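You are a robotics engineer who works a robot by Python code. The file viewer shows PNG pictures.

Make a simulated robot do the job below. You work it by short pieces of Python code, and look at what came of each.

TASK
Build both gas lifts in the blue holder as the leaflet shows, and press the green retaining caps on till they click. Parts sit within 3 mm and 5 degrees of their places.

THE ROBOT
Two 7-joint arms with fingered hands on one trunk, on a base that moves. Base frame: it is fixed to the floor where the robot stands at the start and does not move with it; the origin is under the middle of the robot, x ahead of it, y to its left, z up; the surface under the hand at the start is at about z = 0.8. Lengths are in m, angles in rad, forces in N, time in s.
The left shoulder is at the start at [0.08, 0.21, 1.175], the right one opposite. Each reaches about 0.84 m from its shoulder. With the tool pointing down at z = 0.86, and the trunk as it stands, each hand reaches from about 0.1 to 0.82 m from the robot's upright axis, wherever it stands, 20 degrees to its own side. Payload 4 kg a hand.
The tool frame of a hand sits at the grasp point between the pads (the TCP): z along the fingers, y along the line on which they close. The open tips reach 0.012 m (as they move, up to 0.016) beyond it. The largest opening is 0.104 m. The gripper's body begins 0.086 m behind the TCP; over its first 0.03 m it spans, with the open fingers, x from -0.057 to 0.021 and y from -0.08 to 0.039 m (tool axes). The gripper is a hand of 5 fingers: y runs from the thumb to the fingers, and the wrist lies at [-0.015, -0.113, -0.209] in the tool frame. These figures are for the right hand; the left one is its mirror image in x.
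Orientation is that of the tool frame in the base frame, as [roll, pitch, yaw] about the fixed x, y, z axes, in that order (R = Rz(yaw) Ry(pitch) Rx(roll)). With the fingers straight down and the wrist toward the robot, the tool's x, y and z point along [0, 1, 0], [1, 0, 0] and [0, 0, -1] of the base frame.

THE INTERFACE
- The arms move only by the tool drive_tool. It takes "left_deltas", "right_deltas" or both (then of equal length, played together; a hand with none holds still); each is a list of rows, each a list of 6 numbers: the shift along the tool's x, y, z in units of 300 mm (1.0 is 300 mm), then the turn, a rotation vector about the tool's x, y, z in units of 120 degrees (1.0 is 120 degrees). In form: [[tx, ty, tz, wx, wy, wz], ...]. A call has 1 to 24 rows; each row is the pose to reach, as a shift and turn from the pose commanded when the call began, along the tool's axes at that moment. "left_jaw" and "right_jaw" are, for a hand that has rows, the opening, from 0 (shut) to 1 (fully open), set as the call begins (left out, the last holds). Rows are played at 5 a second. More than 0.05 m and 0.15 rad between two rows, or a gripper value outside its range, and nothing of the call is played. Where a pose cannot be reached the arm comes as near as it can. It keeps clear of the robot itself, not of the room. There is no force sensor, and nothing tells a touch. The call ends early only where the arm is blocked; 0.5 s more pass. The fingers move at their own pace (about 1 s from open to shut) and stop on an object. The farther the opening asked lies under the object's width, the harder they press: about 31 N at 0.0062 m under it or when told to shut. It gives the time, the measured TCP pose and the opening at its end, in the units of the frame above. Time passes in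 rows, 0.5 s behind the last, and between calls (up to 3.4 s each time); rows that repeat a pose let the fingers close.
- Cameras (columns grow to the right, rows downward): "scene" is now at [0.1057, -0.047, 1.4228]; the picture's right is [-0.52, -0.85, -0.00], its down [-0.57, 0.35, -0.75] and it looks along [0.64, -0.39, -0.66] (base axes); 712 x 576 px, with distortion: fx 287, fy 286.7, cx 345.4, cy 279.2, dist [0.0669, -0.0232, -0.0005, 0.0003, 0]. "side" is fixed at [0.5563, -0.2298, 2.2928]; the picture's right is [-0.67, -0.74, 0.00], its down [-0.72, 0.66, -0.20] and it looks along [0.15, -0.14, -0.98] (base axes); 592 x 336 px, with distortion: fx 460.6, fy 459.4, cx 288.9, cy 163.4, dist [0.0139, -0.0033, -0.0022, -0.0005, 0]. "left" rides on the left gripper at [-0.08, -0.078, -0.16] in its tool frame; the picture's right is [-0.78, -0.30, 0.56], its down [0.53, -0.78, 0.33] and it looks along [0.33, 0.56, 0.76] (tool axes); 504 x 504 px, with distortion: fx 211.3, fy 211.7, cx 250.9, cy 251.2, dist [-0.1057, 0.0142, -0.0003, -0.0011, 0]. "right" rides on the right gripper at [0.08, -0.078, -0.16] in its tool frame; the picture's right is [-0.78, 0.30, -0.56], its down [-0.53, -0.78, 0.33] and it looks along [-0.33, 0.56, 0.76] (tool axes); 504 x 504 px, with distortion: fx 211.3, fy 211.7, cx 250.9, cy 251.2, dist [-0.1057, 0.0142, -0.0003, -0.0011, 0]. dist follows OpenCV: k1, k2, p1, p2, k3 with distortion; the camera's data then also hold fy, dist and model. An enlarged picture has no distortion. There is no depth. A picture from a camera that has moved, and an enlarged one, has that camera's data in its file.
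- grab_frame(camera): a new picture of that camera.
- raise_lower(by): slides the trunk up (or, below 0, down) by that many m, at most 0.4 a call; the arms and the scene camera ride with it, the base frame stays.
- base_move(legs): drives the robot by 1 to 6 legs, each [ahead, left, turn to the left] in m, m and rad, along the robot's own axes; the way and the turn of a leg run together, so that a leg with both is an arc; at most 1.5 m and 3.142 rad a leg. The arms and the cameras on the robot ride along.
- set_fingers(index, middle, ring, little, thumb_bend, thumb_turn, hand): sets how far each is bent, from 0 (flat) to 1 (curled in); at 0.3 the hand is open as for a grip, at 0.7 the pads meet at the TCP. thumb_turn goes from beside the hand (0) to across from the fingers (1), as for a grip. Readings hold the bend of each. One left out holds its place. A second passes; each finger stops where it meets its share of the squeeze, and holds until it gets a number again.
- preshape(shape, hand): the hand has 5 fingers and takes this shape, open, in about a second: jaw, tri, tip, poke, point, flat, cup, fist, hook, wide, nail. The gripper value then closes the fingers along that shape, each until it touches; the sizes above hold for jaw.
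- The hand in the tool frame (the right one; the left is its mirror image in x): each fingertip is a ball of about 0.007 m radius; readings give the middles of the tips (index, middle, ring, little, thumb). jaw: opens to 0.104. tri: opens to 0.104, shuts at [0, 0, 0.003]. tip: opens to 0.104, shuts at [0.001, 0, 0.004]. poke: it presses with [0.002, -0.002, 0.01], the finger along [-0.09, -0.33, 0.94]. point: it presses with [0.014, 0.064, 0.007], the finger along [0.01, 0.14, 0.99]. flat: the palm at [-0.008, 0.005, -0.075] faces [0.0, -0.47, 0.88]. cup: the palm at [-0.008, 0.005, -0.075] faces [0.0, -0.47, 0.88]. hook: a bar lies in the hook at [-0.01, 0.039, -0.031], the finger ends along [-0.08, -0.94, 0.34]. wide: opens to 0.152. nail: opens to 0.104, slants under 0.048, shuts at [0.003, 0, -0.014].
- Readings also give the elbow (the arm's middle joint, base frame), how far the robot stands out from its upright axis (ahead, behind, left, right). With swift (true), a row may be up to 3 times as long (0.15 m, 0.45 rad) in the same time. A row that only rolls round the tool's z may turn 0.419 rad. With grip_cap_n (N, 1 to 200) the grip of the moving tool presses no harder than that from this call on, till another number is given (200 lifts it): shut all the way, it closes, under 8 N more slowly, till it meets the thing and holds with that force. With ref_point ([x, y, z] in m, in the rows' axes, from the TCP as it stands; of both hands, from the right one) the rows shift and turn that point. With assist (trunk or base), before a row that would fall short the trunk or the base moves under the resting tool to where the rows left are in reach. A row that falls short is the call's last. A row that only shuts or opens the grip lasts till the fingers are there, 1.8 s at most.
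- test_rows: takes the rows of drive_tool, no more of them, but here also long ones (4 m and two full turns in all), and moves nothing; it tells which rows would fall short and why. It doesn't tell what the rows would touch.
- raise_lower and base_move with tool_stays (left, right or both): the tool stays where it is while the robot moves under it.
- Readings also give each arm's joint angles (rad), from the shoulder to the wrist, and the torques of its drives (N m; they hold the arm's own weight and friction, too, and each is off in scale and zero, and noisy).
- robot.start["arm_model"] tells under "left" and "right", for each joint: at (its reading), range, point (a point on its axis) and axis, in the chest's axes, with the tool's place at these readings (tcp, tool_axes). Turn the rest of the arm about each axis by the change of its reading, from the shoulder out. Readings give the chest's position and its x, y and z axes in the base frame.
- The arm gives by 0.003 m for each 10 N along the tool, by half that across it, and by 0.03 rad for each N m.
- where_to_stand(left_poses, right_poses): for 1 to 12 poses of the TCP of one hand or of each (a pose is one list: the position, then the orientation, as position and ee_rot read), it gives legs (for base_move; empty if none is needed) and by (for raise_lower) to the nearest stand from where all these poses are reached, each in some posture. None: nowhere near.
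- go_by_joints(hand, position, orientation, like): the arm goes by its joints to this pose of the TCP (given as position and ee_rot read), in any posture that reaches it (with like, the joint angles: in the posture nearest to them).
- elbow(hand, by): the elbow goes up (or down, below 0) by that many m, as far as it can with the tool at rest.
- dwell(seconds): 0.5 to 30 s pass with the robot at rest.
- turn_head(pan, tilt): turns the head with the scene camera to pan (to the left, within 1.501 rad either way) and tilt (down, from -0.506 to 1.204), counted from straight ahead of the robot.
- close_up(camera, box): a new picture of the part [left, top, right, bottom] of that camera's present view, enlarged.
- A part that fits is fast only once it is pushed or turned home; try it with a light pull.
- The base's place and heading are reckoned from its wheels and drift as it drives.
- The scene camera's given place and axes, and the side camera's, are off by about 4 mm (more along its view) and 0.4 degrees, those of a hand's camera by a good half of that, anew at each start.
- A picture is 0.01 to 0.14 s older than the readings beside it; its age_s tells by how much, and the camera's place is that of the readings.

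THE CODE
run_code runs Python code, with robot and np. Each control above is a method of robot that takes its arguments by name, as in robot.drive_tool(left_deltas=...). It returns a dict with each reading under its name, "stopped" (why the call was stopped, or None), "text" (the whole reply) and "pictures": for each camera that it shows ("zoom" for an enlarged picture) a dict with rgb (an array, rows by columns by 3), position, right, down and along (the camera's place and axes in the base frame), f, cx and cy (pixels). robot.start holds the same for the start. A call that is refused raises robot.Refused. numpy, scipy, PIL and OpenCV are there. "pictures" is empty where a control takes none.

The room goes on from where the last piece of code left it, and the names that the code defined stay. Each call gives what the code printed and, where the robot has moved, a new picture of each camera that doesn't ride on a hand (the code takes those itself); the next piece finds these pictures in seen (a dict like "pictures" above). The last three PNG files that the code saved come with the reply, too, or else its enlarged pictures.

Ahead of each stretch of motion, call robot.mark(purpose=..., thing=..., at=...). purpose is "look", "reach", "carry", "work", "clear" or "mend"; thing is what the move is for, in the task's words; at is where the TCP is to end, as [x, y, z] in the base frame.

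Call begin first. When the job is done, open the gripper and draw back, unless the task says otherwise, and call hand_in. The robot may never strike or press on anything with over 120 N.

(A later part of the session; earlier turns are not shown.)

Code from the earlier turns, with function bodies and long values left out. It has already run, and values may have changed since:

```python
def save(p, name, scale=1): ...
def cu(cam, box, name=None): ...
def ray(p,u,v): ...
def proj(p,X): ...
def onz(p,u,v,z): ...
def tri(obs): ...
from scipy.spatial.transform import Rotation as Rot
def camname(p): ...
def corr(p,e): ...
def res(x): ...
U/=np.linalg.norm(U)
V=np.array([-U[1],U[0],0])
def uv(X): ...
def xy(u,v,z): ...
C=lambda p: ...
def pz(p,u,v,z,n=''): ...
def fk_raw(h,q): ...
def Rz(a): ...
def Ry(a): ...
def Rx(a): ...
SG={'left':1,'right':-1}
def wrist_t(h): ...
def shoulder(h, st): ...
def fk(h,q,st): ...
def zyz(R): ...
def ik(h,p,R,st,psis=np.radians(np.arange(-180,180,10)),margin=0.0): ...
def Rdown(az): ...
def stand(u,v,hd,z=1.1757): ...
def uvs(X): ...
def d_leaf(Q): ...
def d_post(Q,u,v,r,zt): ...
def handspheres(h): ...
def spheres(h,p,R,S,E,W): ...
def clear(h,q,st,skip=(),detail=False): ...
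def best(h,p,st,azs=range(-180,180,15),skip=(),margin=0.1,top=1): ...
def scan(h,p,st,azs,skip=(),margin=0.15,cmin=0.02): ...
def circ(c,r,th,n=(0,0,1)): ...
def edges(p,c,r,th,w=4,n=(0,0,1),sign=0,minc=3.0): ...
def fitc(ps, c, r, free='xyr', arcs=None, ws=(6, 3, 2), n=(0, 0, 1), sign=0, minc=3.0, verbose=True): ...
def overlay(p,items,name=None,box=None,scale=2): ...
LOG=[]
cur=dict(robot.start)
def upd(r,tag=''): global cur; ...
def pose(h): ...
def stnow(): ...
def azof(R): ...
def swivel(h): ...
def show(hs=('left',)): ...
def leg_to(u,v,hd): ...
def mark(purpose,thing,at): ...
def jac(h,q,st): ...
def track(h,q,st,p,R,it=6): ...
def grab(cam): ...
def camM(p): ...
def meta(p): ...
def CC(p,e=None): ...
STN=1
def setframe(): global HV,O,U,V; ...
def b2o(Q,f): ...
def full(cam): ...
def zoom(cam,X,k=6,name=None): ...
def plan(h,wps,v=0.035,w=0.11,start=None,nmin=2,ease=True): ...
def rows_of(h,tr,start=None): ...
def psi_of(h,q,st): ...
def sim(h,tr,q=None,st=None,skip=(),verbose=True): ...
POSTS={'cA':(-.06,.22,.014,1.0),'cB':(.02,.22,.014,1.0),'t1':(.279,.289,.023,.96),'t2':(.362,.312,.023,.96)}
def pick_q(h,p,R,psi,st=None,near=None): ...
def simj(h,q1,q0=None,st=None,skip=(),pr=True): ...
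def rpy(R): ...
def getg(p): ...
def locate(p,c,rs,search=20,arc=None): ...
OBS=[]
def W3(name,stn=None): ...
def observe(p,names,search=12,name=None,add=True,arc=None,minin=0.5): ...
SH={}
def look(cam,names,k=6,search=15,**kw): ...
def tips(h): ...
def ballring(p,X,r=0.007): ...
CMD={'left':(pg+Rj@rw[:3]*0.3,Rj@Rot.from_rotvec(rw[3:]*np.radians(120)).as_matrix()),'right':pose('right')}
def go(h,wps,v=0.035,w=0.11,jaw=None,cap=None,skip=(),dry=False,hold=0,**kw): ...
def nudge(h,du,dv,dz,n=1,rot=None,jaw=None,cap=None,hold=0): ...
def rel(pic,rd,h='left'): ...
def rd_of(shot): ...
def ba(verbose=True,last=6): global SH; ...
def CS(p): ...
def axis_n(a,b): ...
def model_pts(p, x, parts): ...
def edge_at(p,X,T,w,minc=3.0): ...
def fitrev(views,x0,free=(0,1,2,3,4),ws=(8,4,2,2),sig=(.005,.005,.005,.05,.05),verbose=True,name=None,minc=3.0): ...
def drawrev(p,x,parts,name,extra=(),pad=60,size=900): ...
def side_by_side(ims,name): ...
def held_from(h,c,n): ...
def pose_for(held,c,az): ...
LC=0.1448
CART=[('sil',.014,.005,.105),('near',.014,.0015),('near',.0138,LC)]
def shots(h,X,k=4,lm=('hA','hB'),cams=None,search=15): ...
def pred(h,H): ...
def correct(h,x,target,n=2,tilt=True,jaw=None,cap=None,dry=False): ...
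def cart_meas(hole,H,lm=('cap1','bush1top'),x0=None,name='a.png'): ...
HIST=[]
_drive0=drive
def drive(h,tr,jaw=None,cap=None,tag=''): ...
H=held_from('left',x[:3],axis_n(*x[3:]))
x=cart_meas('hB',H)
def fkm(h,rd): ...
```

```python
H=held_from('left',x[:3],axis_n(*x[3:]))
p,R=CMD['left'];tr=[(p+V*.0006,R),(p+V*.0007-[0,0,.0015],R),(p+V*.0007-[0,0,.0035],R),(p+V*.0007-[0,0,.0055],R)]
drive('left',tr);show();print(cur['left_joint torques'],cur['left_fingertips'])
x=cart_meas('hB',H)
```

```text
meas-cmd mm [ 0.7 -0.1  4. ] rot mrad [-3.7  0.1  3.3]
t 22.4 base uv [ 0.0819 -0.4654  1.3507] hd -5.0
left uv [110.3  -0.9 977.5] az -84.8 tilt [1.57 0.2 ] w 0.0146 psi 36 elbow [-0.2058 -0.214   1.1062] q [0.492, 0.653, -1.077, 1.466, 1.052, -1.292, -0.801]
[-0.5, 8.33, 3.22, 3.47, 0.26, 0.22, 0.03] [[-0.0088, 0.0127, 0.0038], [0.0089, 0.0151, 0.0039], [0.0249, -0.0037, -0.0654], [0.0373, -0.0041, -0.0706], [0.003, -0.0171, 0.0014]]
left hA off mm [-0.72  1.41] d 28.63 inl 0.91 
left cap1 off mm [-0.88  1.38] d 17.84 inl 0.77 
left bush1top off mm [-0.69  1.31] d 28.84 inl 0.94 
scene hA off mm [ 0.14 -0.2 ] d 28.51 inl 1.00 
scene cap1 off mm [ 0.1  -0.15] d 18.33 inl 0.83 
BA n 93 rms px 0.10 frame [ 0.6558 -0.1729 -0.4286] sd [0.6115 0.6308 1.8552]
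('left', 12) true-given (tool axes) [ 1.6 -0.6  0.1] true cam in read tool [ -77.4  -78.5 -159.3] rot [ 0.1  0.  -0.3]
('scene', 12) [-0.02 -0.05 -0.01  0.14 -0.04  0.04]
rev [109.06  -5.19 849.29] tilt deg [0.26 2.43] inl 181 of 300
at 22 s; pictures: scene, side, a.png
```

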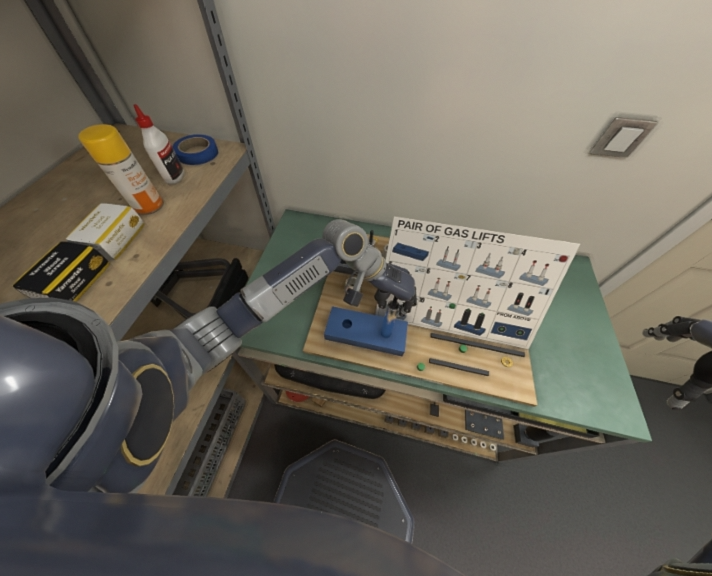

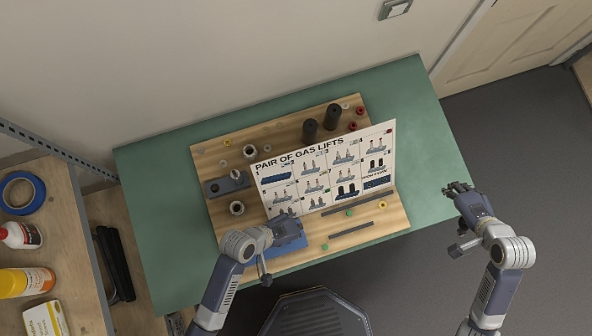

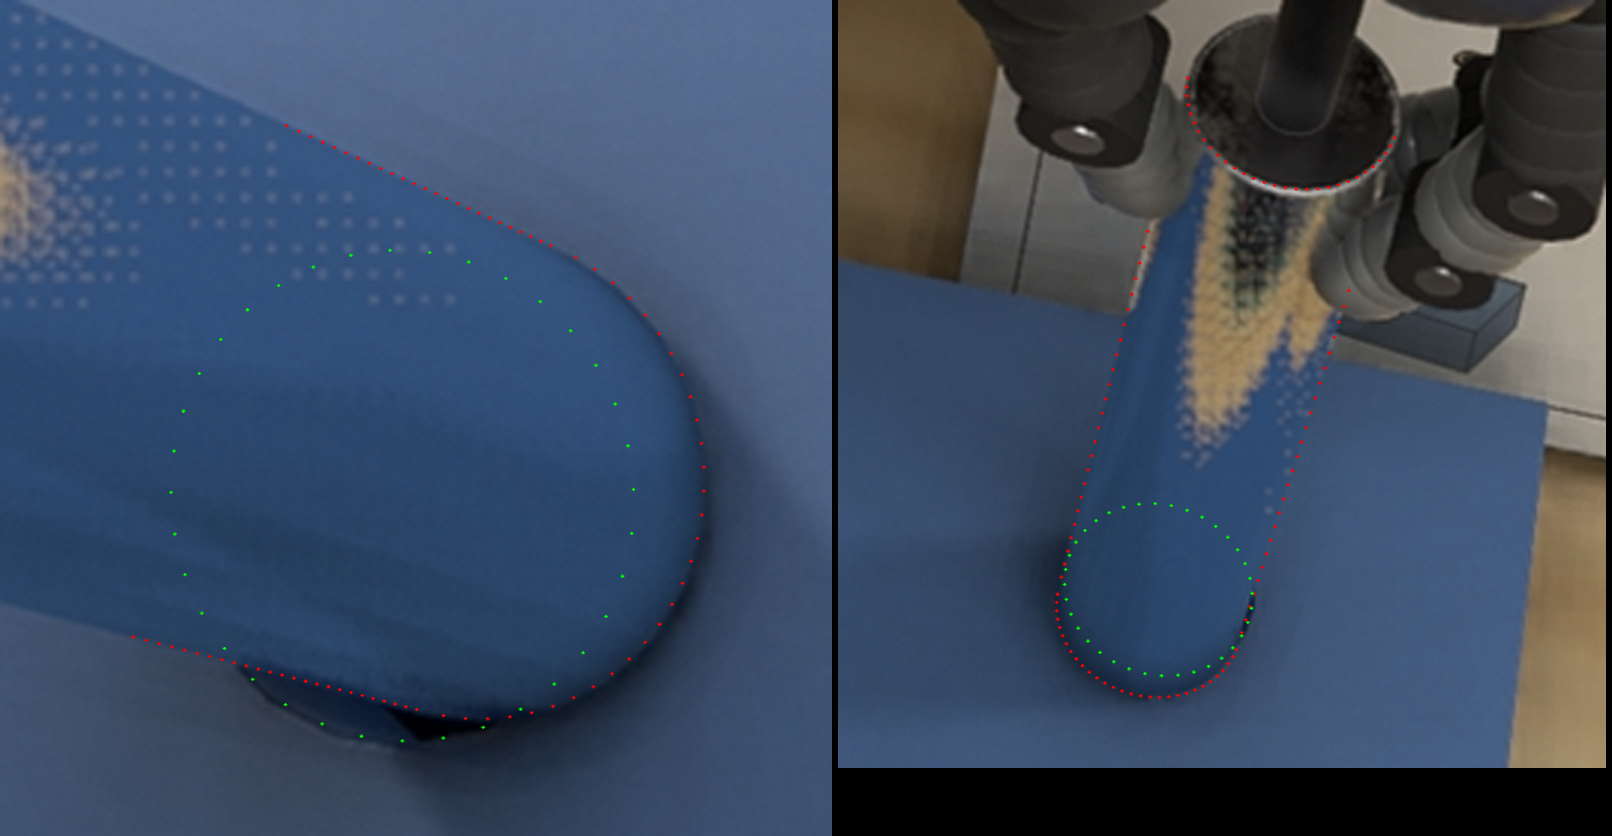

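```python
def place_tr(h,x,target,tu=0,tv=0,n=2,base=None):
    # rows that take the held part (centre/axis x) to target with the given lean (degrees toward +u, +v)
    n0=axis_n(x[3],x[4]);n1=axis_n(np.tan(np.radians(tu)),np.tan(np.radians(tv)));rv=np.cross(n0,n1);p,R=base or CMD[h];c=x[:3];tr=[]
    for i in range(n):
        f=(i+1)/n;Q=Rot.from_rotvec(rv*f).as_matrix();tr.append((c+(np.array(target)-c)*f+Q@(p-c),Q@R))
    return tr
mark('mend','gas lift cartridge',xy(.11,0.01,.979))
H=held_from('left',x[:3],axis_n(*x[3:]))
p,R=CMD['left'];base=(p+[0,0,.0042],R)
tr=[(p+[0,0,.006],R)]+place_tr('left',x,xy(.11,-.004,.8520),0,6.0,2,base)
drive('left',tr);show();print(cur['left_joint torques'],cur['left_fingertips'])
x=cart_meas('hB',H)
```

```text
meas-cmd mm [ 0.8 -0.6  0.8] rot mrad [3.  3.7 1.7]
t 23.4 base uv [ 0.0819 -0.4656  1.3495] hd -4.9
left uv [110.6   7.6 980.7] az -84.8 tilt [ 1.58 -3.71] w 0.0143 psi 37 elbow [-0.2004 -0.197   1.1139] q [0.44, 0.709, -1.037, 1.382, 1.124, -1.323, -0.799]
[0.16, 10.61, 4.78, 5.25, 0.64, 0.71, 0.15] [[-0.0086, 0.0127, 0.0037], [0.0094, 0.0126, 0.0043], [0.0249, -0.0037, -0.0654], [0.0373, -0.0041, -0.0706], [0.0, -0.0168, 0.0033]]
left hA off mm [-0.71  0.09] d 28.60 inl 0.88 
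left cap1 off mm [-0.7   0.46] d 17.84 inl 0.79 
left bush1top off mm [-0.86 -0.28] d 28.78 inl 0.99 
scene hA off mm [ 0.11 -0.11] d 28.54 inl 1.00 
scene cap1 off mm [ 0.1  -0.06] d 18.37 inl 0.82 
BA n 98 rms px 0.10 frame [ 0.6559 -0.1729 -0.4286] sd [0.5936 0.6117 1.8458]
('left', 13) true-given (tool axes) [ 2.3 -0.2 -0. ] true cam in read tool [ -77.9  -78.1 -158.8] rot [0.1 0.2 1.4]
('scene', 13) [-0.02 -0.03 -0.    0.09 -0.05  0.05]
rev [108.79  -8.37 852.64] tilt deg [0.78 7.21] inl 209 of 300
at 23 s; pictures: scene, side, a.png
```

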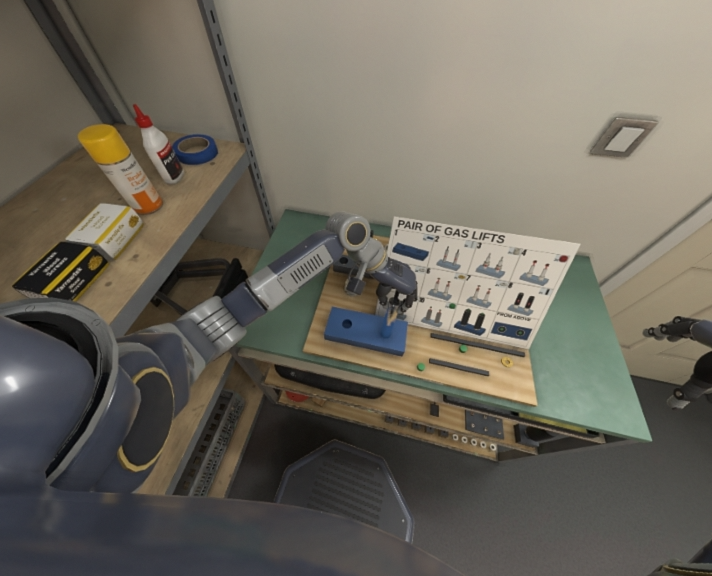

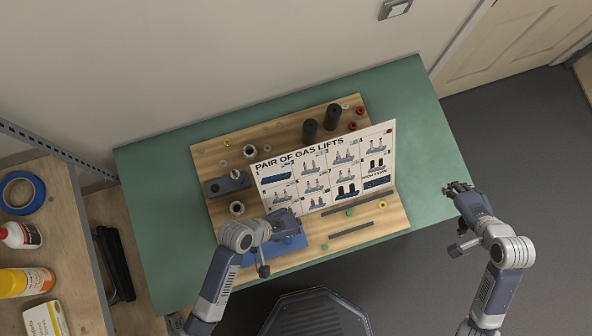

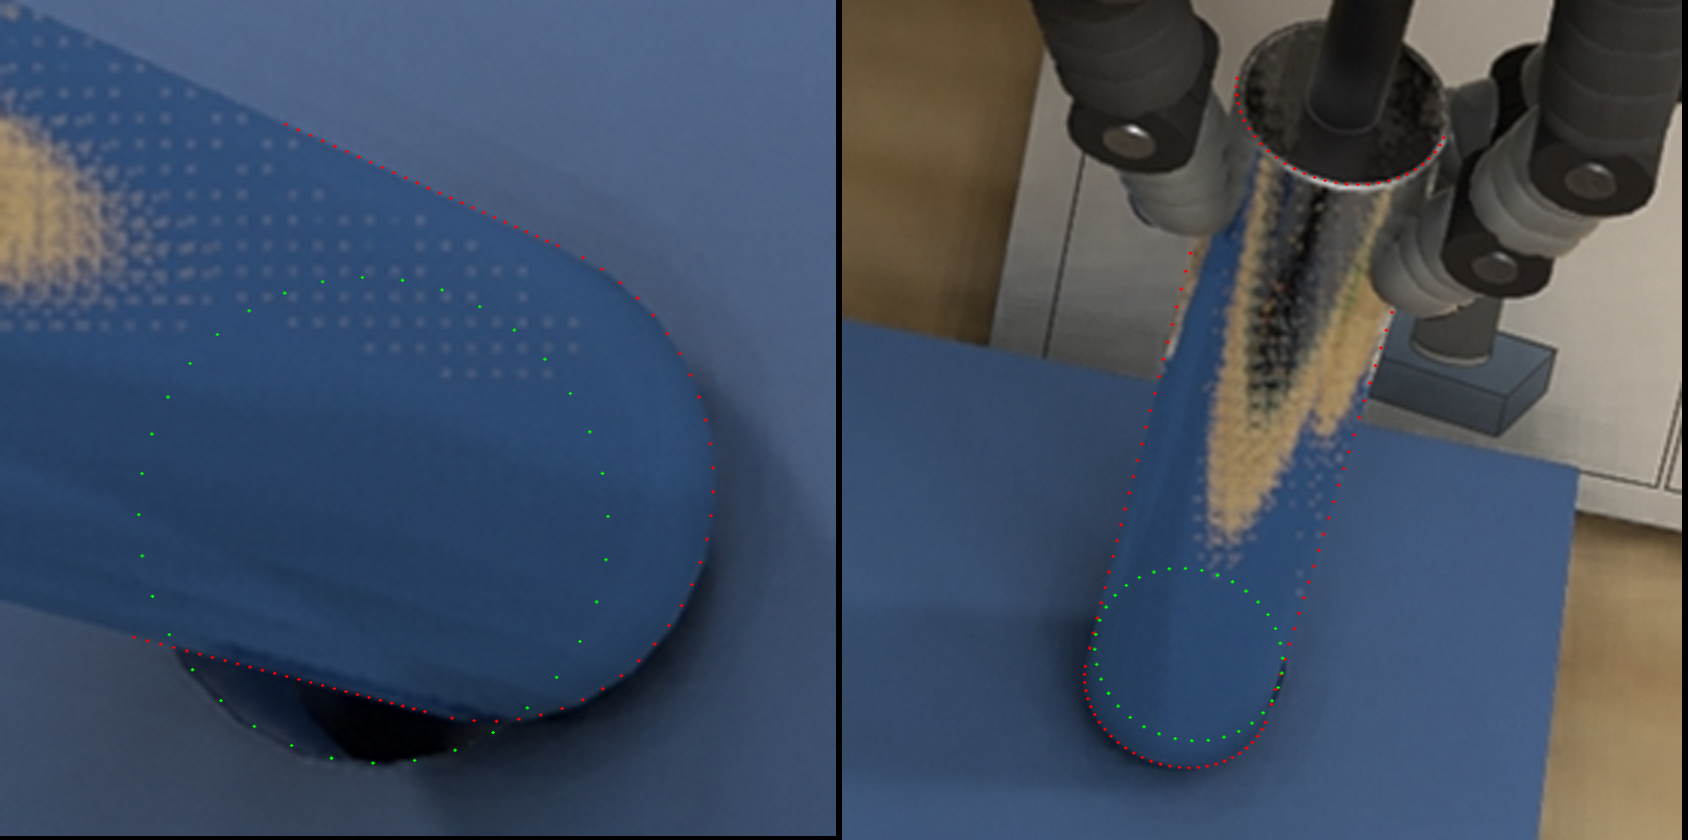

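```python
H=held_from('left',x[:3],axis_n(*x[3:]))
seq=[(-4.5,851.0,7),(-2.5,849.7,7),(-.5,849.3,7),(1.0,848.8,7),(1.0,847.2,6.2),(0.9,845.6,5.2)]
tr=[place_tr('left',x,xy(.11,v_/1000,z_/1000),0,t_,1)[0] for v_,z_,t_ in seq]
drive('left',tr);show();print(cur['left_joint torques'],cur['left_fingertips'])
x=cart_meas('hB',H)
```

```text
meas-cmd mm [0.8 0.8 0.6] rot mrad [5.6 0.7 0.2]
t 24.8 base uv [ 0.0819 -0.4657  1.3495] hd -5.0
left uv [110.2  13.8 973.9] az -84.9 tilt [ 2.14 -1.65] w 0.0143 psi 37 elbow [-0.2013 -0.1992  1.1127] q [0.45, 0.693, -1.037, 1.374, 1.11, -1.29, -0.841]
[-0.3, 10.83, 4.85, 4.78, 0.64, 0.74, 0.09] [[-0.0075, 0.0134, 0.0042], [0.0094, 0.0126, 0.0043], [0.0249, -0.0037, -0.0654], [0.0373, -0.0041, -0.0706], [0.0, -0.0168, 0.0033]]
left hA off mm [0.05 1.23] d 28.76 inl 0.89 
left cap1 off mm [0.93 0.78] d 17.90 inl 0.78 
left bush1top off mm [0.11 1.95] d 29.02 inl 0.99 
scene hA off mm [-0.04 -0.03] d 28.56 inl 1.00 
scene cap1 off mm [-0.02  0.01] d 18.30 inl 0.84 
BA n 103 rms px 0.10 frame [ 0.6559 -0.173  -0.4286] sd [0.5801 0.5977 1.8411]
('scene', 14) [0.01 0.   0.01 0.01 0.04 0.06]
('left', 14) true-given (tool axes) [ 2.1 -1.   1.5] true cam in read tool [ -78.   -79.  -159.3] rot [-0.3  0.1 -0.7]
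rev [109.87  -0.06 844.8 ] tilt deg [-0.33  6.65] inl 142 of 300
at 25 s; pictures: scene, side, a.png
```

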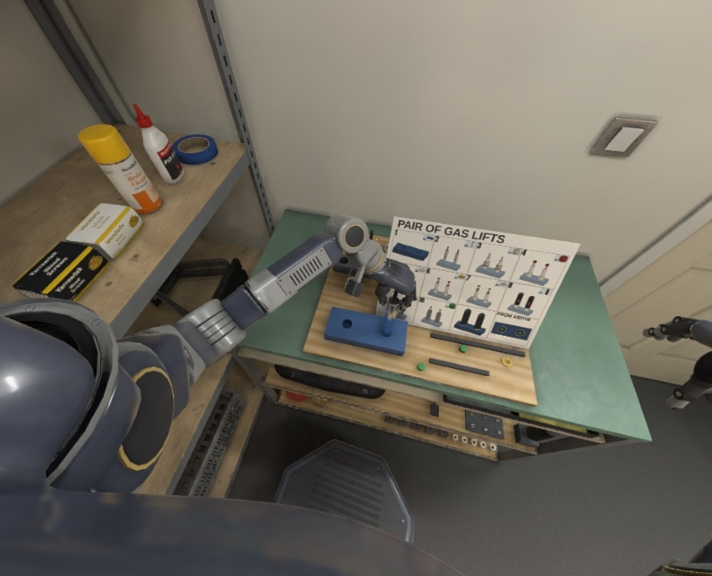

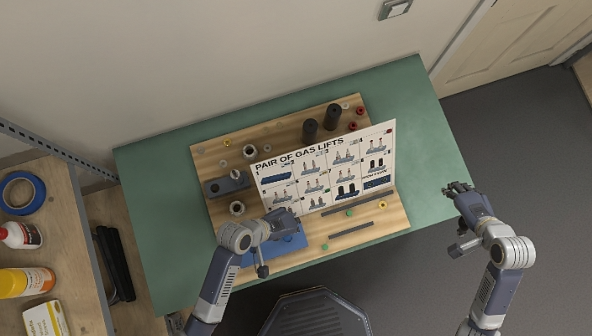

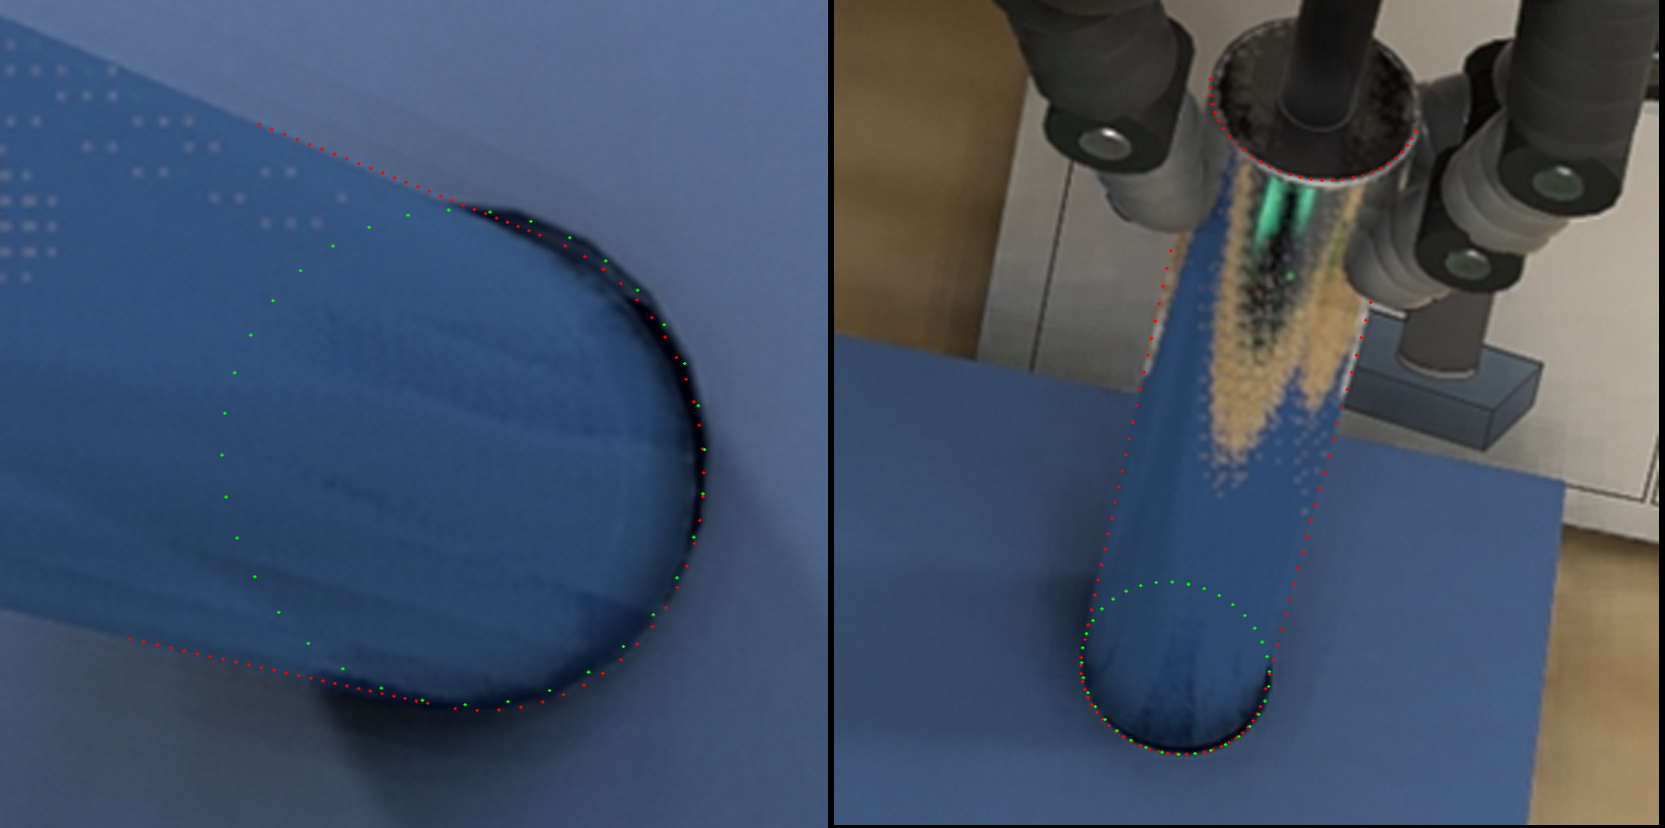

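```python
za_=zoom('scene',W3('hA'));q=CS(za_)
for d in(.018,.022,.026):
    cz,_=fitc([q],W3('hA')-[0,0,d],.01425,'z',arcs=[[(50,130)]],ws=(4,2),minc=1)
overlay(q,[(W3('hA'),.01425),(cz,.01425)],'b.png',box=(290,220,420,350),scale=6)
mark('carry','gas lift cartridge',xy(.11,0,.957))
H=held_from('left',x[:3],axis_n(*x[3:]))
seq=[(0,844.2,4.2),(0,843.2,1.8),(0,841.5,0.3),(0,838.5,0),(0,835,0)]
tr=[place_tr('left',x,xy(.11,v_/1000,z_/1000),0,t_,1)[0] for v_,z_,t_ in seq]
drive('left',tr);show();print(cur['left_joint torques'],cur['left_fingertips'])
x=cart_meas('hB',H)
```

```text
Traceback (most recent call last):
  File "code41", line 4, in <module>
    cz,_=fitc([q],W3('hA')-[0,0,d],.01425,'z',arcs=[[(50,130)]],ws=(4,2),minc=1)
         ~~~~^^^^^^^^^^^^^^^^^^^^^^^^^^^^^^^^^^^^^^^^^^^^^^^^^^^^^^^^^^^^^^^^^^^
  File "code17", line 40, in fitc
    s=least_squares(f,x[idx],loss='cauchy',f_scale=0.5 if w<4 else 1.0,x_scale=1e-3);x[idx]=s.x
  File "code17", line 39, in f
    return np.concatenate([((proj(p,circ(xx[:3],xx[3],e[:,0],n))-e[:,1:3])*e[:,3:5]).sum(1) for p,e in zip(ps,Es) if len(e)])
           ~~~~~~~~~~~~~~^^^^^^^^^^^^^^^^^^^^^^^^^^^^^^^^^^^^^^^^^^^^^^^^^^^^^^^^^^^^^^^^^^^^^^^^^^^^^^^^^^^^^^^^^^^^^^^^^^^^
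ValueError: need at least one array to concatenate
at 25 s; pictures: 170_zoom.png
```

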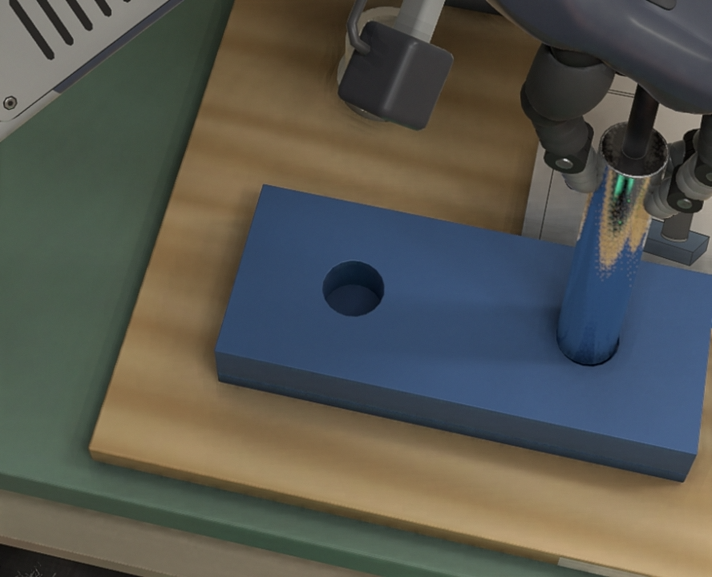

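```python
for d in(.02,.025,.03):print(d,proj(q,W3('hA')+V*.01425-[0,0,d]))
cz,_=fitc([q],W3('hA')-[0,0,.025],.01425,'z',arcs=[[(50,130)]],ws=(4,2),minc=1)
mark('carry','gas lift cartridge',xy(.11,0,.953))
H=held_from('left',x[:3],axis_n(*x[3:]))
seq=[(0,844.2,4.2),(0,843.2,1.8),(0,841.5,0.3),(0,838,0),(0,832,0)]
tr=[place_tr('left',x,xy(.11,v_/1000,z_/1000),0,t_,1)[0] for v_,z_,t_ in seq]
drive('left',tr);show();print(cur['left_joint torques'],cur['left_fingertips'])
x=cart_meas('hB',H)
```

```text
0.02 [[359.031  280.7718]]
0.025 [[358.8886 285.5163]]
0.03 [[358.7477 290.2146]]
fit [  0.     0.   824.65] d=28.50 n [20] inl 20 mad 0.09
  meas-cmd mm [1.2 1.  0.2] rot mrad [ 2.7  3.1 -0.7]
t 26.1 base uv [ 0.0818 -0.4657  1.3491] hd -5.0
left uv [111.3  -0.9 961.4] az -85.2 tilt [2.02 4.88] w 0.0143 psi 34 elbow [-0.2076 -0.2335  1.0928] q [0.545, 0.585, -1.124, 1.508, 0.977, -1.22, -0.855]
[-0.3, 8.71, 4.31, 5.6, 0.54, 0.86, 0.11] [[-0.0075, 0.0134, 0.0042], [0.0094, 0.0126, 0.0043], [0.0249, -0.0037, -0.0654], [0.0373, -0.0041, -0.0706], [0.0, -0.0168, 0.0033]]
left hA off mm [-0.45  0.69] d 28.64 inl 0.87 
left cap1 off mm [-0.71  0.23] d 17.75 inl 0.76 
left bush1top off mm [-0.19  0.54] d 28.84 inl 1.00 
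scene hA off mm [0.   0.07] d 28.54 inl 1.00 
scene cap1 off mm [0.02 0.11] d 18.30 inl 0.83 
BA n 108 rms px 0.10 frame [ 0.656  -0.173  -0.4286] sd [0.5689 0.5877 1.8349]
('left', 15) true-given (tool axes) [ 2.  -0.4  0.2] true cam in read tool [ -78.3  -79.2 -160.1] rot [-0.7 -0.9 -1.2]
('scene', 15) [-0.01  0.02 -0.01 -0.05 -0.    0.08]
rev [112.77   2.72 833.11] tilt deg [-0.95 -1.78] inl 111 of 300
at 26 s; pictures: scene, side, a.png
```

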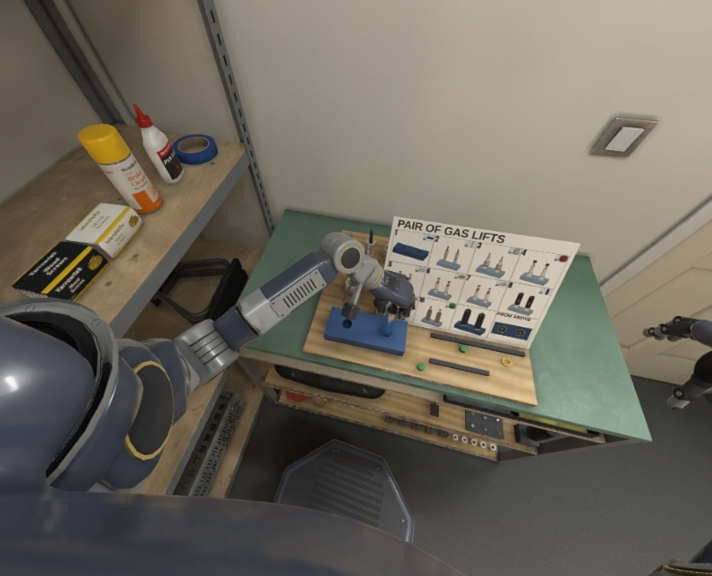

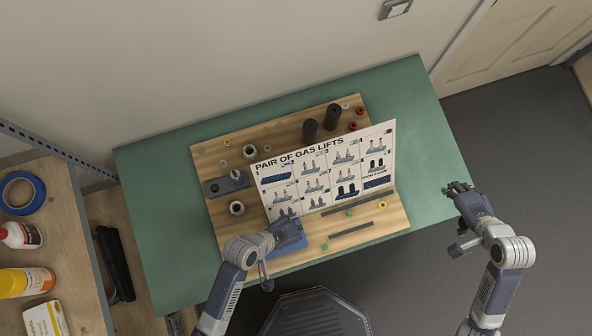

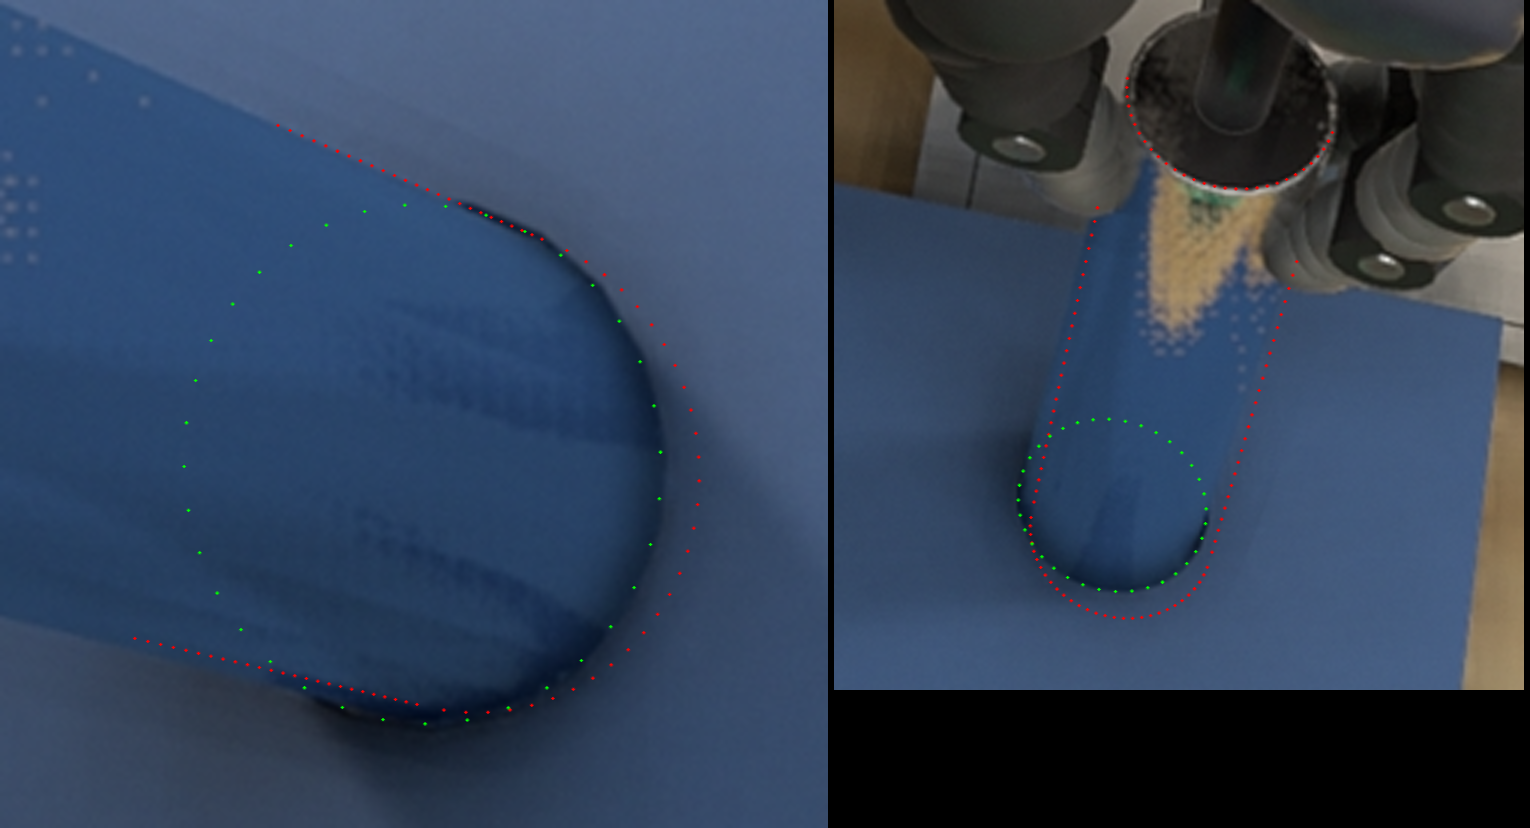

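```python
def handspheres(h):
    m=-SG[h]
    L=[((-.017,-.02,-.1),.042),((-.015,-.05,-.125),.048),((-.015,-.08,-.165),.045),((-.015,.02,-.075),.026),((-.04,.02,-.07),.02),((0,-.045,-.055),.02),((.08,-.083,-.168),.028),((.04,-.09,-.175),.015),
       ((.006,.025,-.075),.018),((.008,.045,-.035),.012),((.008,.038,0),.01),((0,-.038,0),.01),((0,-.045,-.025),.012)]
    return np.array([[a[0]*m,a[1],a[2]] for a,r in L]),np.array([r for a,r in L])
nudge('left',-.5,1.2,-8.3,n=2)
mark('clear','gas lift cartridge',xy(.11,0,1.035))
nudge('left',0,0,0,n=1,jaw=0.56);print(cur['left_fingertips'])
POSTS['B']=(.11,0,.005,1.012)
c=W3('shB');Rg=Rdown(-35)
wps=[(xy(.11,0,1.0),Rdown(-85)),(xy(.10,0.005,1.04),Rdown(-82)),(xy(-.005,.11,1.04),Rdown(-50)),(xy(0.005,.195,1.03),Rg),(np.r_[c[:2],1.015],Rg),(np.r_[c[:2],.985],Rg),(np.r_[c[:2],.9415],Rg)]
tr=go('left',wps,v=0.03,dry=True,skip=('cB',));print(np.round(uvs(np.array([t[0] for t in tr])),3))
zs=zoom('scene',xy(.11,0,.93),6,'a.png')
```

```text
meas-cmd mm [ 0.2  0.1 -0.7] rot mrad [3.1 4.1 0.3]
t 26.8 base uv [ 0.0818 -0.4658  1.3491] hd -5.0
left uv [109.8  -0.7 952.2] az -85.1 tilt [2.02 4.83] w 0.0143 psi 34 elbow [-0.2054 -0.2377  1.0952] q [0.541, 0.578, -1.124, 1.482, 0.979, -1.203, -0.878]
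  meas-cmd mm [ 0.3 -0.1 -0.3] rot mrad [3.1 4.1 0.3]
t 28.4 base uv [ 0.0818 -0.4658  1.3499] hd -5.0
left uv [109.9  -0.8 952.6] az -85.1 tilt [2.02 4.83] w 0.0584 psi 34 elbow [-0.2054 -0.2377  1.0952] q [0.541, 0.578, -1.124, 1.482, 0.979, -1.203, -0.876]
[[-0.0095, 0.0363, 0.0039], [0.009, 0.0357, 0.0041], [0.0243, -0.0072, -0.0553], [0.0358, -0.0083, -0.0619], [-0.0002, -0.0368, 0.0032]]
rows 17 err 0.0000 lim 0.60 psi 40 q [ 0.25  0.93 -0.85  0.73  0.84 -0.87 -0.33] {'leaf': 0.023, 'B': 0.012}
[[ 0.11  -0.001  0.97 ]
 [ 0.11  -0.     0.998]
 [ 0.107  0.002  1.026]
 [ 0.092  0.01   1.04 ]
 [ 0.07   0.027  1.04 ]
 [ 0.049  0.045  1.04 ]
 [ 0.029  0.065  1.04 ]
 [ 0.01   0.086  1.04 ]
 [-0.005  0.109  1.04 ]
 [-0.009  0.134  1.039]
 [-0.005  0.162  1.036]
 [ 0.002  0.188  1.032]
 [ 0.015  0.212  1.024]
 [ 0.02   0.22   1.   ]
 [ 0.02   0.22   0.972]
 [ 0.02   0.22   0.951]
 [ 0.02   0.22   0.942]]
at 28 s; pictures: scene, side, a.png
```

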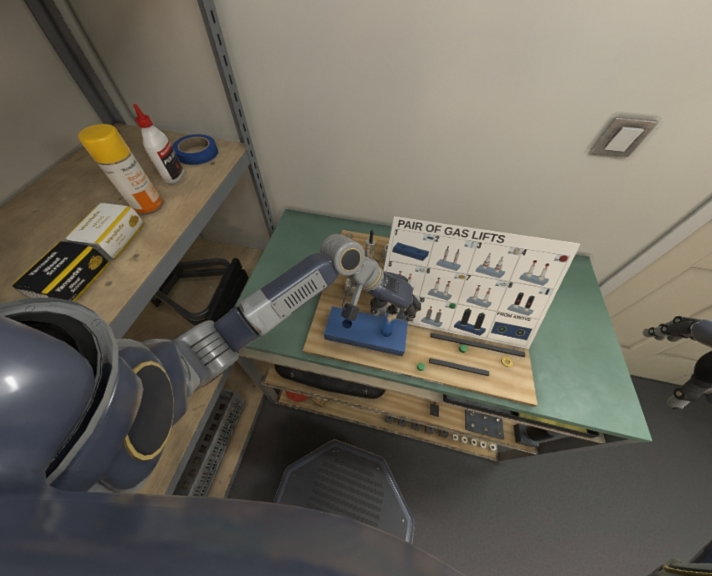

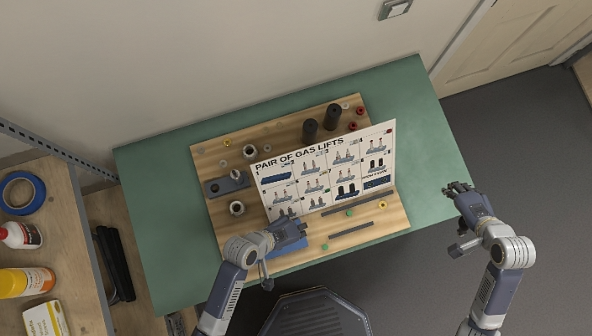

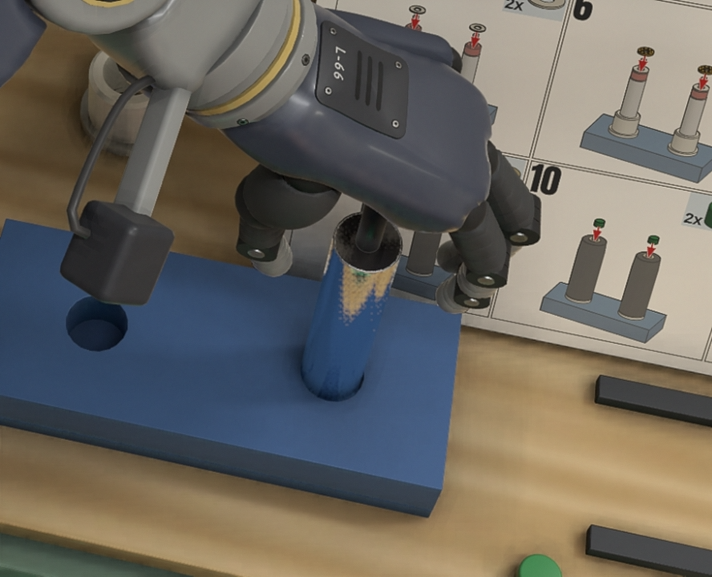

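```python
mark('reach','second gas lift cartridge',np.r_[c[:2],.9415])
drive('left',tr);show()
FKOFF={'left':np.array([-2.2,-1.8,2.3])/1000}
def true_fk(h):
    p,R=fkm(h,cur);o=FKOFF.get(h,np.zeros(3));return p-(o[0]*U+o[1]*V+[0,0,o[2]]),R
print('fk',uv(true_fk('left')[0])*1000,'target',uv(c)*1000)
look('left',['w2','w3','bush1top','bush2top','br1','br2'],k=6);ba(False,last=1)
z=zoom('left',W3('shB'),3);q=CS(z);T=tips('left');i1=overlay(q,[(W3('shB'),.014)]+[ballring(q,T[i]) for i in(0,1,4)])
z2=zoom('scene',xy(.11,0,.95),6);i2=overlay(CS(z2),[(xy(.11,0,.9692),.014),(xy(.11,0,1.011),.004)],box=(230,120,480,460),scale=3)
side_by_side([i1,i2],'a.png')
```

```text
meas-cmd mm [-0.5 -0.6 -1.2] rot mrad [ 2.4 -0.9 -3.3]
t 32.2 base uv [ 0.0818 -0.4658  1.3499] hd -5.0
left uv [ 19.6 219.4 940.3] az -35.2 tilt [-0.15 -0.01] w 0.0585 psi 40 elbow [-0.1753 -0.1448  1.1603] q [0.262, 0.923, -0.855, 0.756, 0.84, -0.867, -0.323]
fk [ 22.2916 219.5537 938.8711] target [ 20.0867 220.025  959.1026]
left w2 off mm [ 0.36 -1.16] d 10.67 inl 0.48 REJ
left w3 off mm [-0.17 -1.32] d 11.14 inl 0.87 
left bush1top off mm [ 0.33 -0.37] d 28.79 inl 1.00 
left bush2top off mm [0.52 0.21] d 29.04 inl 1.00 
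left br1 off mm [-0.21 -1.87] d 11.41 inl 0.72 
left br2 off mm [-0.25  9.88] d 19.04 inl 0.10 REJ
BA n 112 rms px 0.09 frame [ 0.6559 -0.173  -0.4286] sd [0.5504 0.5628 1.7986]
('left', 18) true-given (tool axes) [ 2.8 -0.7 -0.6] true cam in read tool [ -78.2  -77.6 -159.5] rot [-0.1 -0.8 -0.7]
at 32 s; pictures: scene, side, a.png
```

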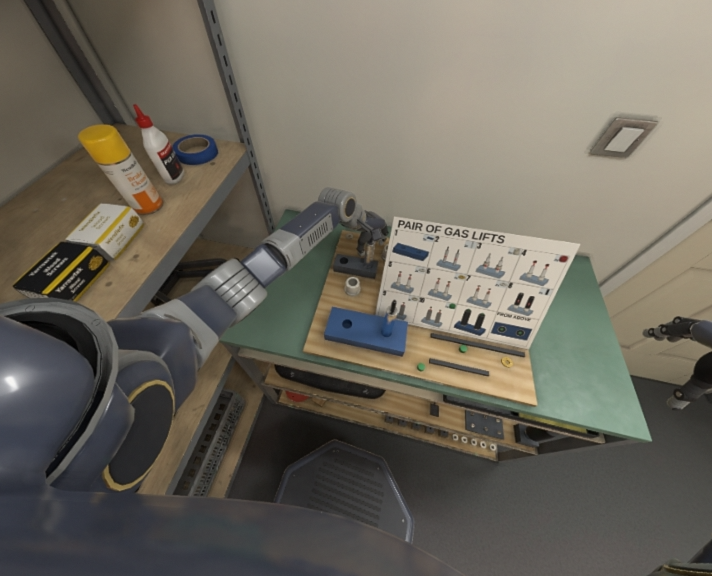

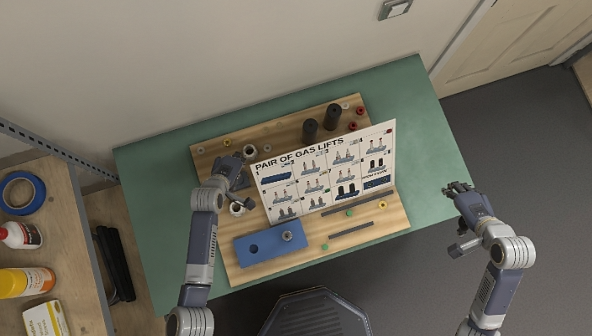

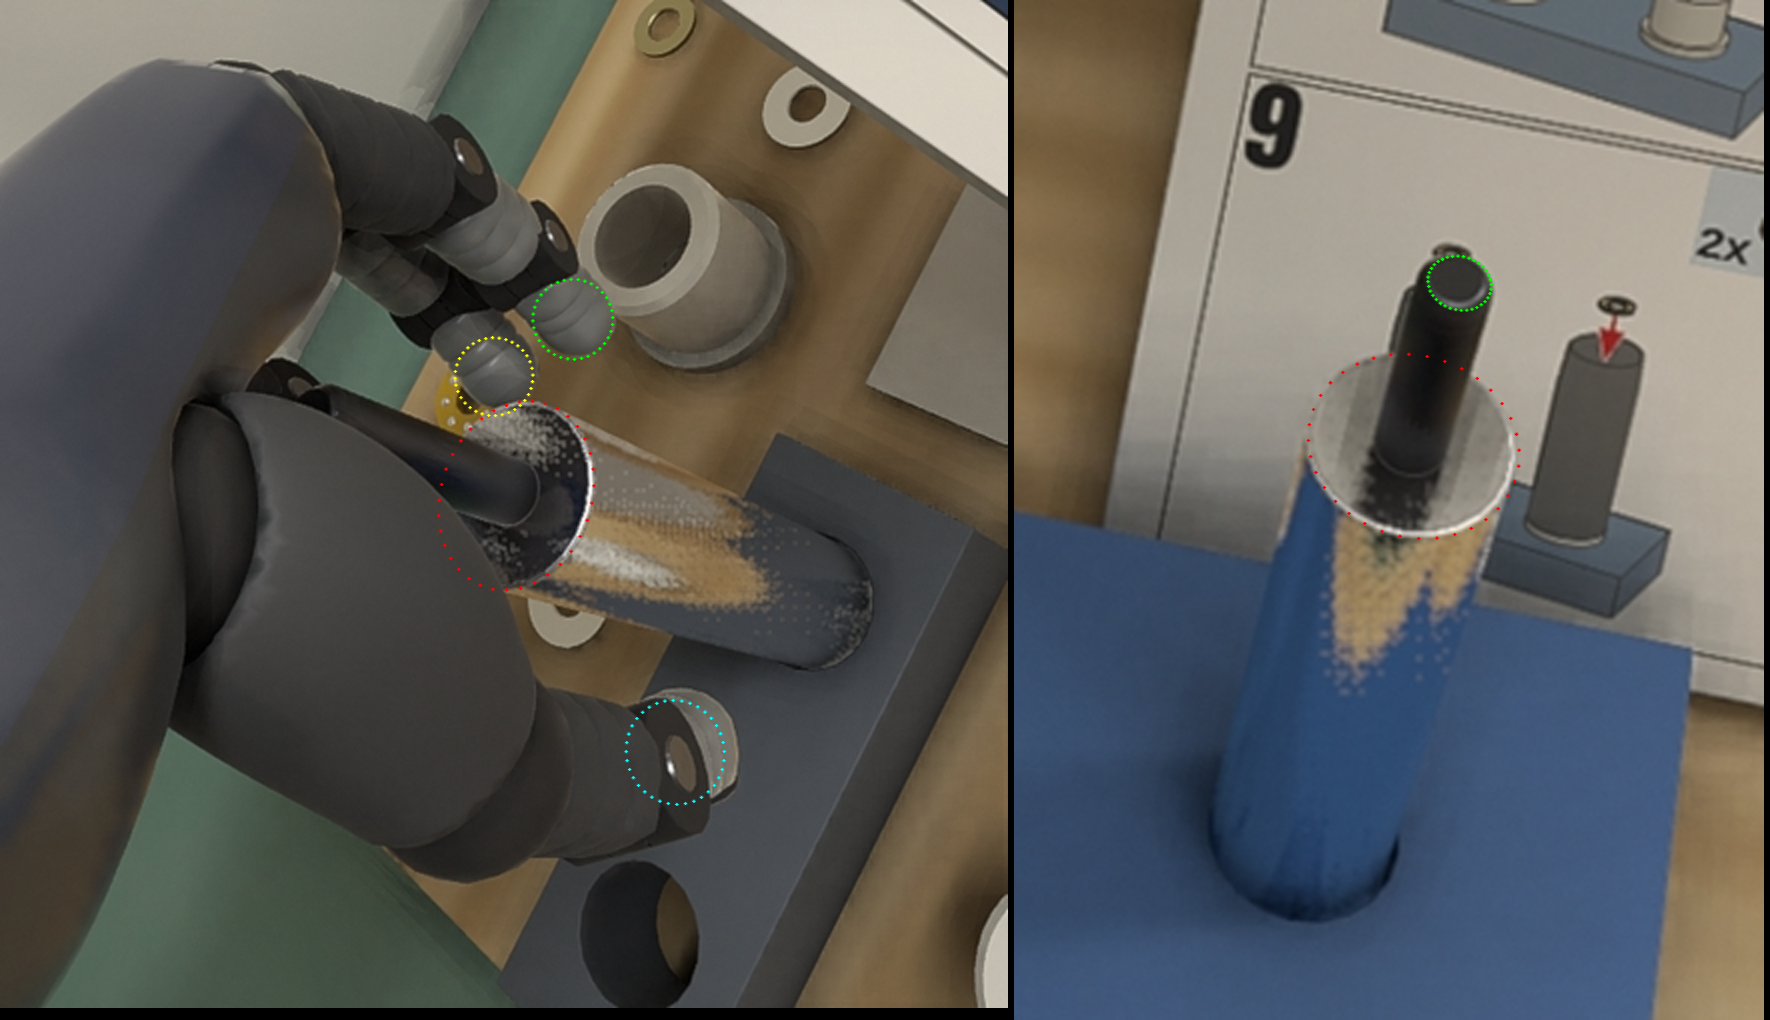

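```python
nudge('left',0,0,0,n=1,jaw=0,cap=20);print(cur['left_fingertips'])
H=held_from('left',W3('shB')-[0,0,LC],np.array([0,0,1.]));print(H)
POSTS.pop('cB')
def pose_lean(held,c,az,tu=0,tv=0):
    R=Rdown(az);n=R@held[1];n1=axis_n(np.tan(np.radians(tu)),np.tan(np.radians(tv)));R=Rot.from_rotvec(np.cross(n,n1)).as_matrix()@R
    return np.array(c)-R@held[0],R
pt,Rt=pose_lean(H,xy(0,-.005,.856),-85,0,6);p0,R0c=CMD['left']
mark('carry','second gas lift cartridge',xy(0,0,.953))
wps=[(p0+[0,0,.025],R0c),(p0+[0,0,.05],R0c),(p0+[0,0,.066]-.012*U-.02*V,R0c),(xy(-.012,.10,1.008),Rdown(-55)),(pt+[0,0,.015]+.008*V,Rt),(pt,Rt)]
go('left',wps,v=0.025)
def cart_meas(hole,H,lm=('cap1','bush1top'),x0=None,name='a.png',model=None):
    look('left',list(lm),k=6);look('scene',['cap1','cap2']);ba(False,last=2)
    c=W3(hole);zl=zoom('left',c+[0,0,.05],3);zs=zoom('scene',c+[0,0,.05]);zb=zoom('left',c+[0,0,.015],6)
    x=pred('left',H) if x0 is None else x0
    low=[('sil',.014,.003,.04),('near',.014,.0015)]
    x=fitrev([(CS(zl),model or CART),(CS(zs),model or CART)]+([] if model else[(CS(zb),low)]),x,ws=(10,6,3,2,2));hb=[(c,.01425)]
    side_by_side([drawrev(CS(zb),x,low,None,hb,pad=30,size=800),drawrev(CS(zs),x,CART,None,hb,pad=25,size=800)],name);return x
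x=cart_meas('hA',H,lm=('cap1','cap2','bush1top'));save(full('left'),'b.png',2)
```

```text
meas-cmd mm [-0.  -0.6 -1.5] rot mrad [ 3.2 -0.4 -3.3]
t 34.3 base uv [ 0.0818 -0.4658  1.3498] hd -5.0
left uv [ 20.  219.4 940. ] az -35.2 tilt [-0.18 -0.06] w 0.0179 psi 40 elbow [-0.1754 -0.1448  1.1603] q [0.262, 0.923, -0.855, 0.756, 0.84, -0.867, -0.323]
[[-0.0088, 0.0146, 0.0044], [0.0107, 0.0161, 0.0042], [0.0249, -0.0062, -0.0601], [0.036, -0.0081, -0.0656], [-0.0013, -0.018, 0.0029]]
(array([0.    , 0.0009, 0.1259]), array([ 0.002 , -0.0026, -1.    ]))
rows 15 err 0.0000 lim 0.48 psi 37 q [ 0.71  0.7  -1.03  1.4   1.19 -1.52 -0.99] {'leaf': 0.024, 'shelf': 0.076, 'B': 0.048}
  meas-cmd mm [-1.2  0.3 -0.9] rot mrad [-2.   3.7 -0.7]
t 38.0 base uv [ 0.0818 -0.4658  1.3496] hd -5.0
left uv [ -1.7   8.1 980.3] az -85.1 tilt [ 0.03 -6.02] w 0.0177 psi 36 elbow [-0.2435 -0.2288  1.1113] q [0.71, 0.689, -1.021, 1.41, 1.187, -1.529, -0.99]
left cap1 off mm [-1.47 -0.8 ] d 17.95 inl 0.80 
left cap2 off mm [-1.42 -0.94] d 18.10 inl 0.86 
left bush1top off mm [-0.76 -1.23] d 28.79 inl 0.81 
scene cap1 off mm [ 0.05 -0.1 ] d 18.32 inl 0.84 
scene cap2 off mm [ 0.34 -0.13] d 18.12 inl 0.93 
BA n 117 rms px 0.10 frame [ 0.656  -0.1729 -0.4285] sd [0.5407 0.5502 1.7637]
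('scene', 20) [ 0.02 -0.    0.07  0.05 -0.21 -0.21]
('left', 20) true-given (tool axes) [ 3.2 -0.1 -0.5] true cam in read tool [ -77.5  -78.2 -160.3] rot [-0.  -0.2 -0.2]
rev [ -2.59  -0.13 856.52] tilt deg [0.47 5.22] inl 215 of 300
at 38 s; pictures: scene, side, a.png, b.png
```

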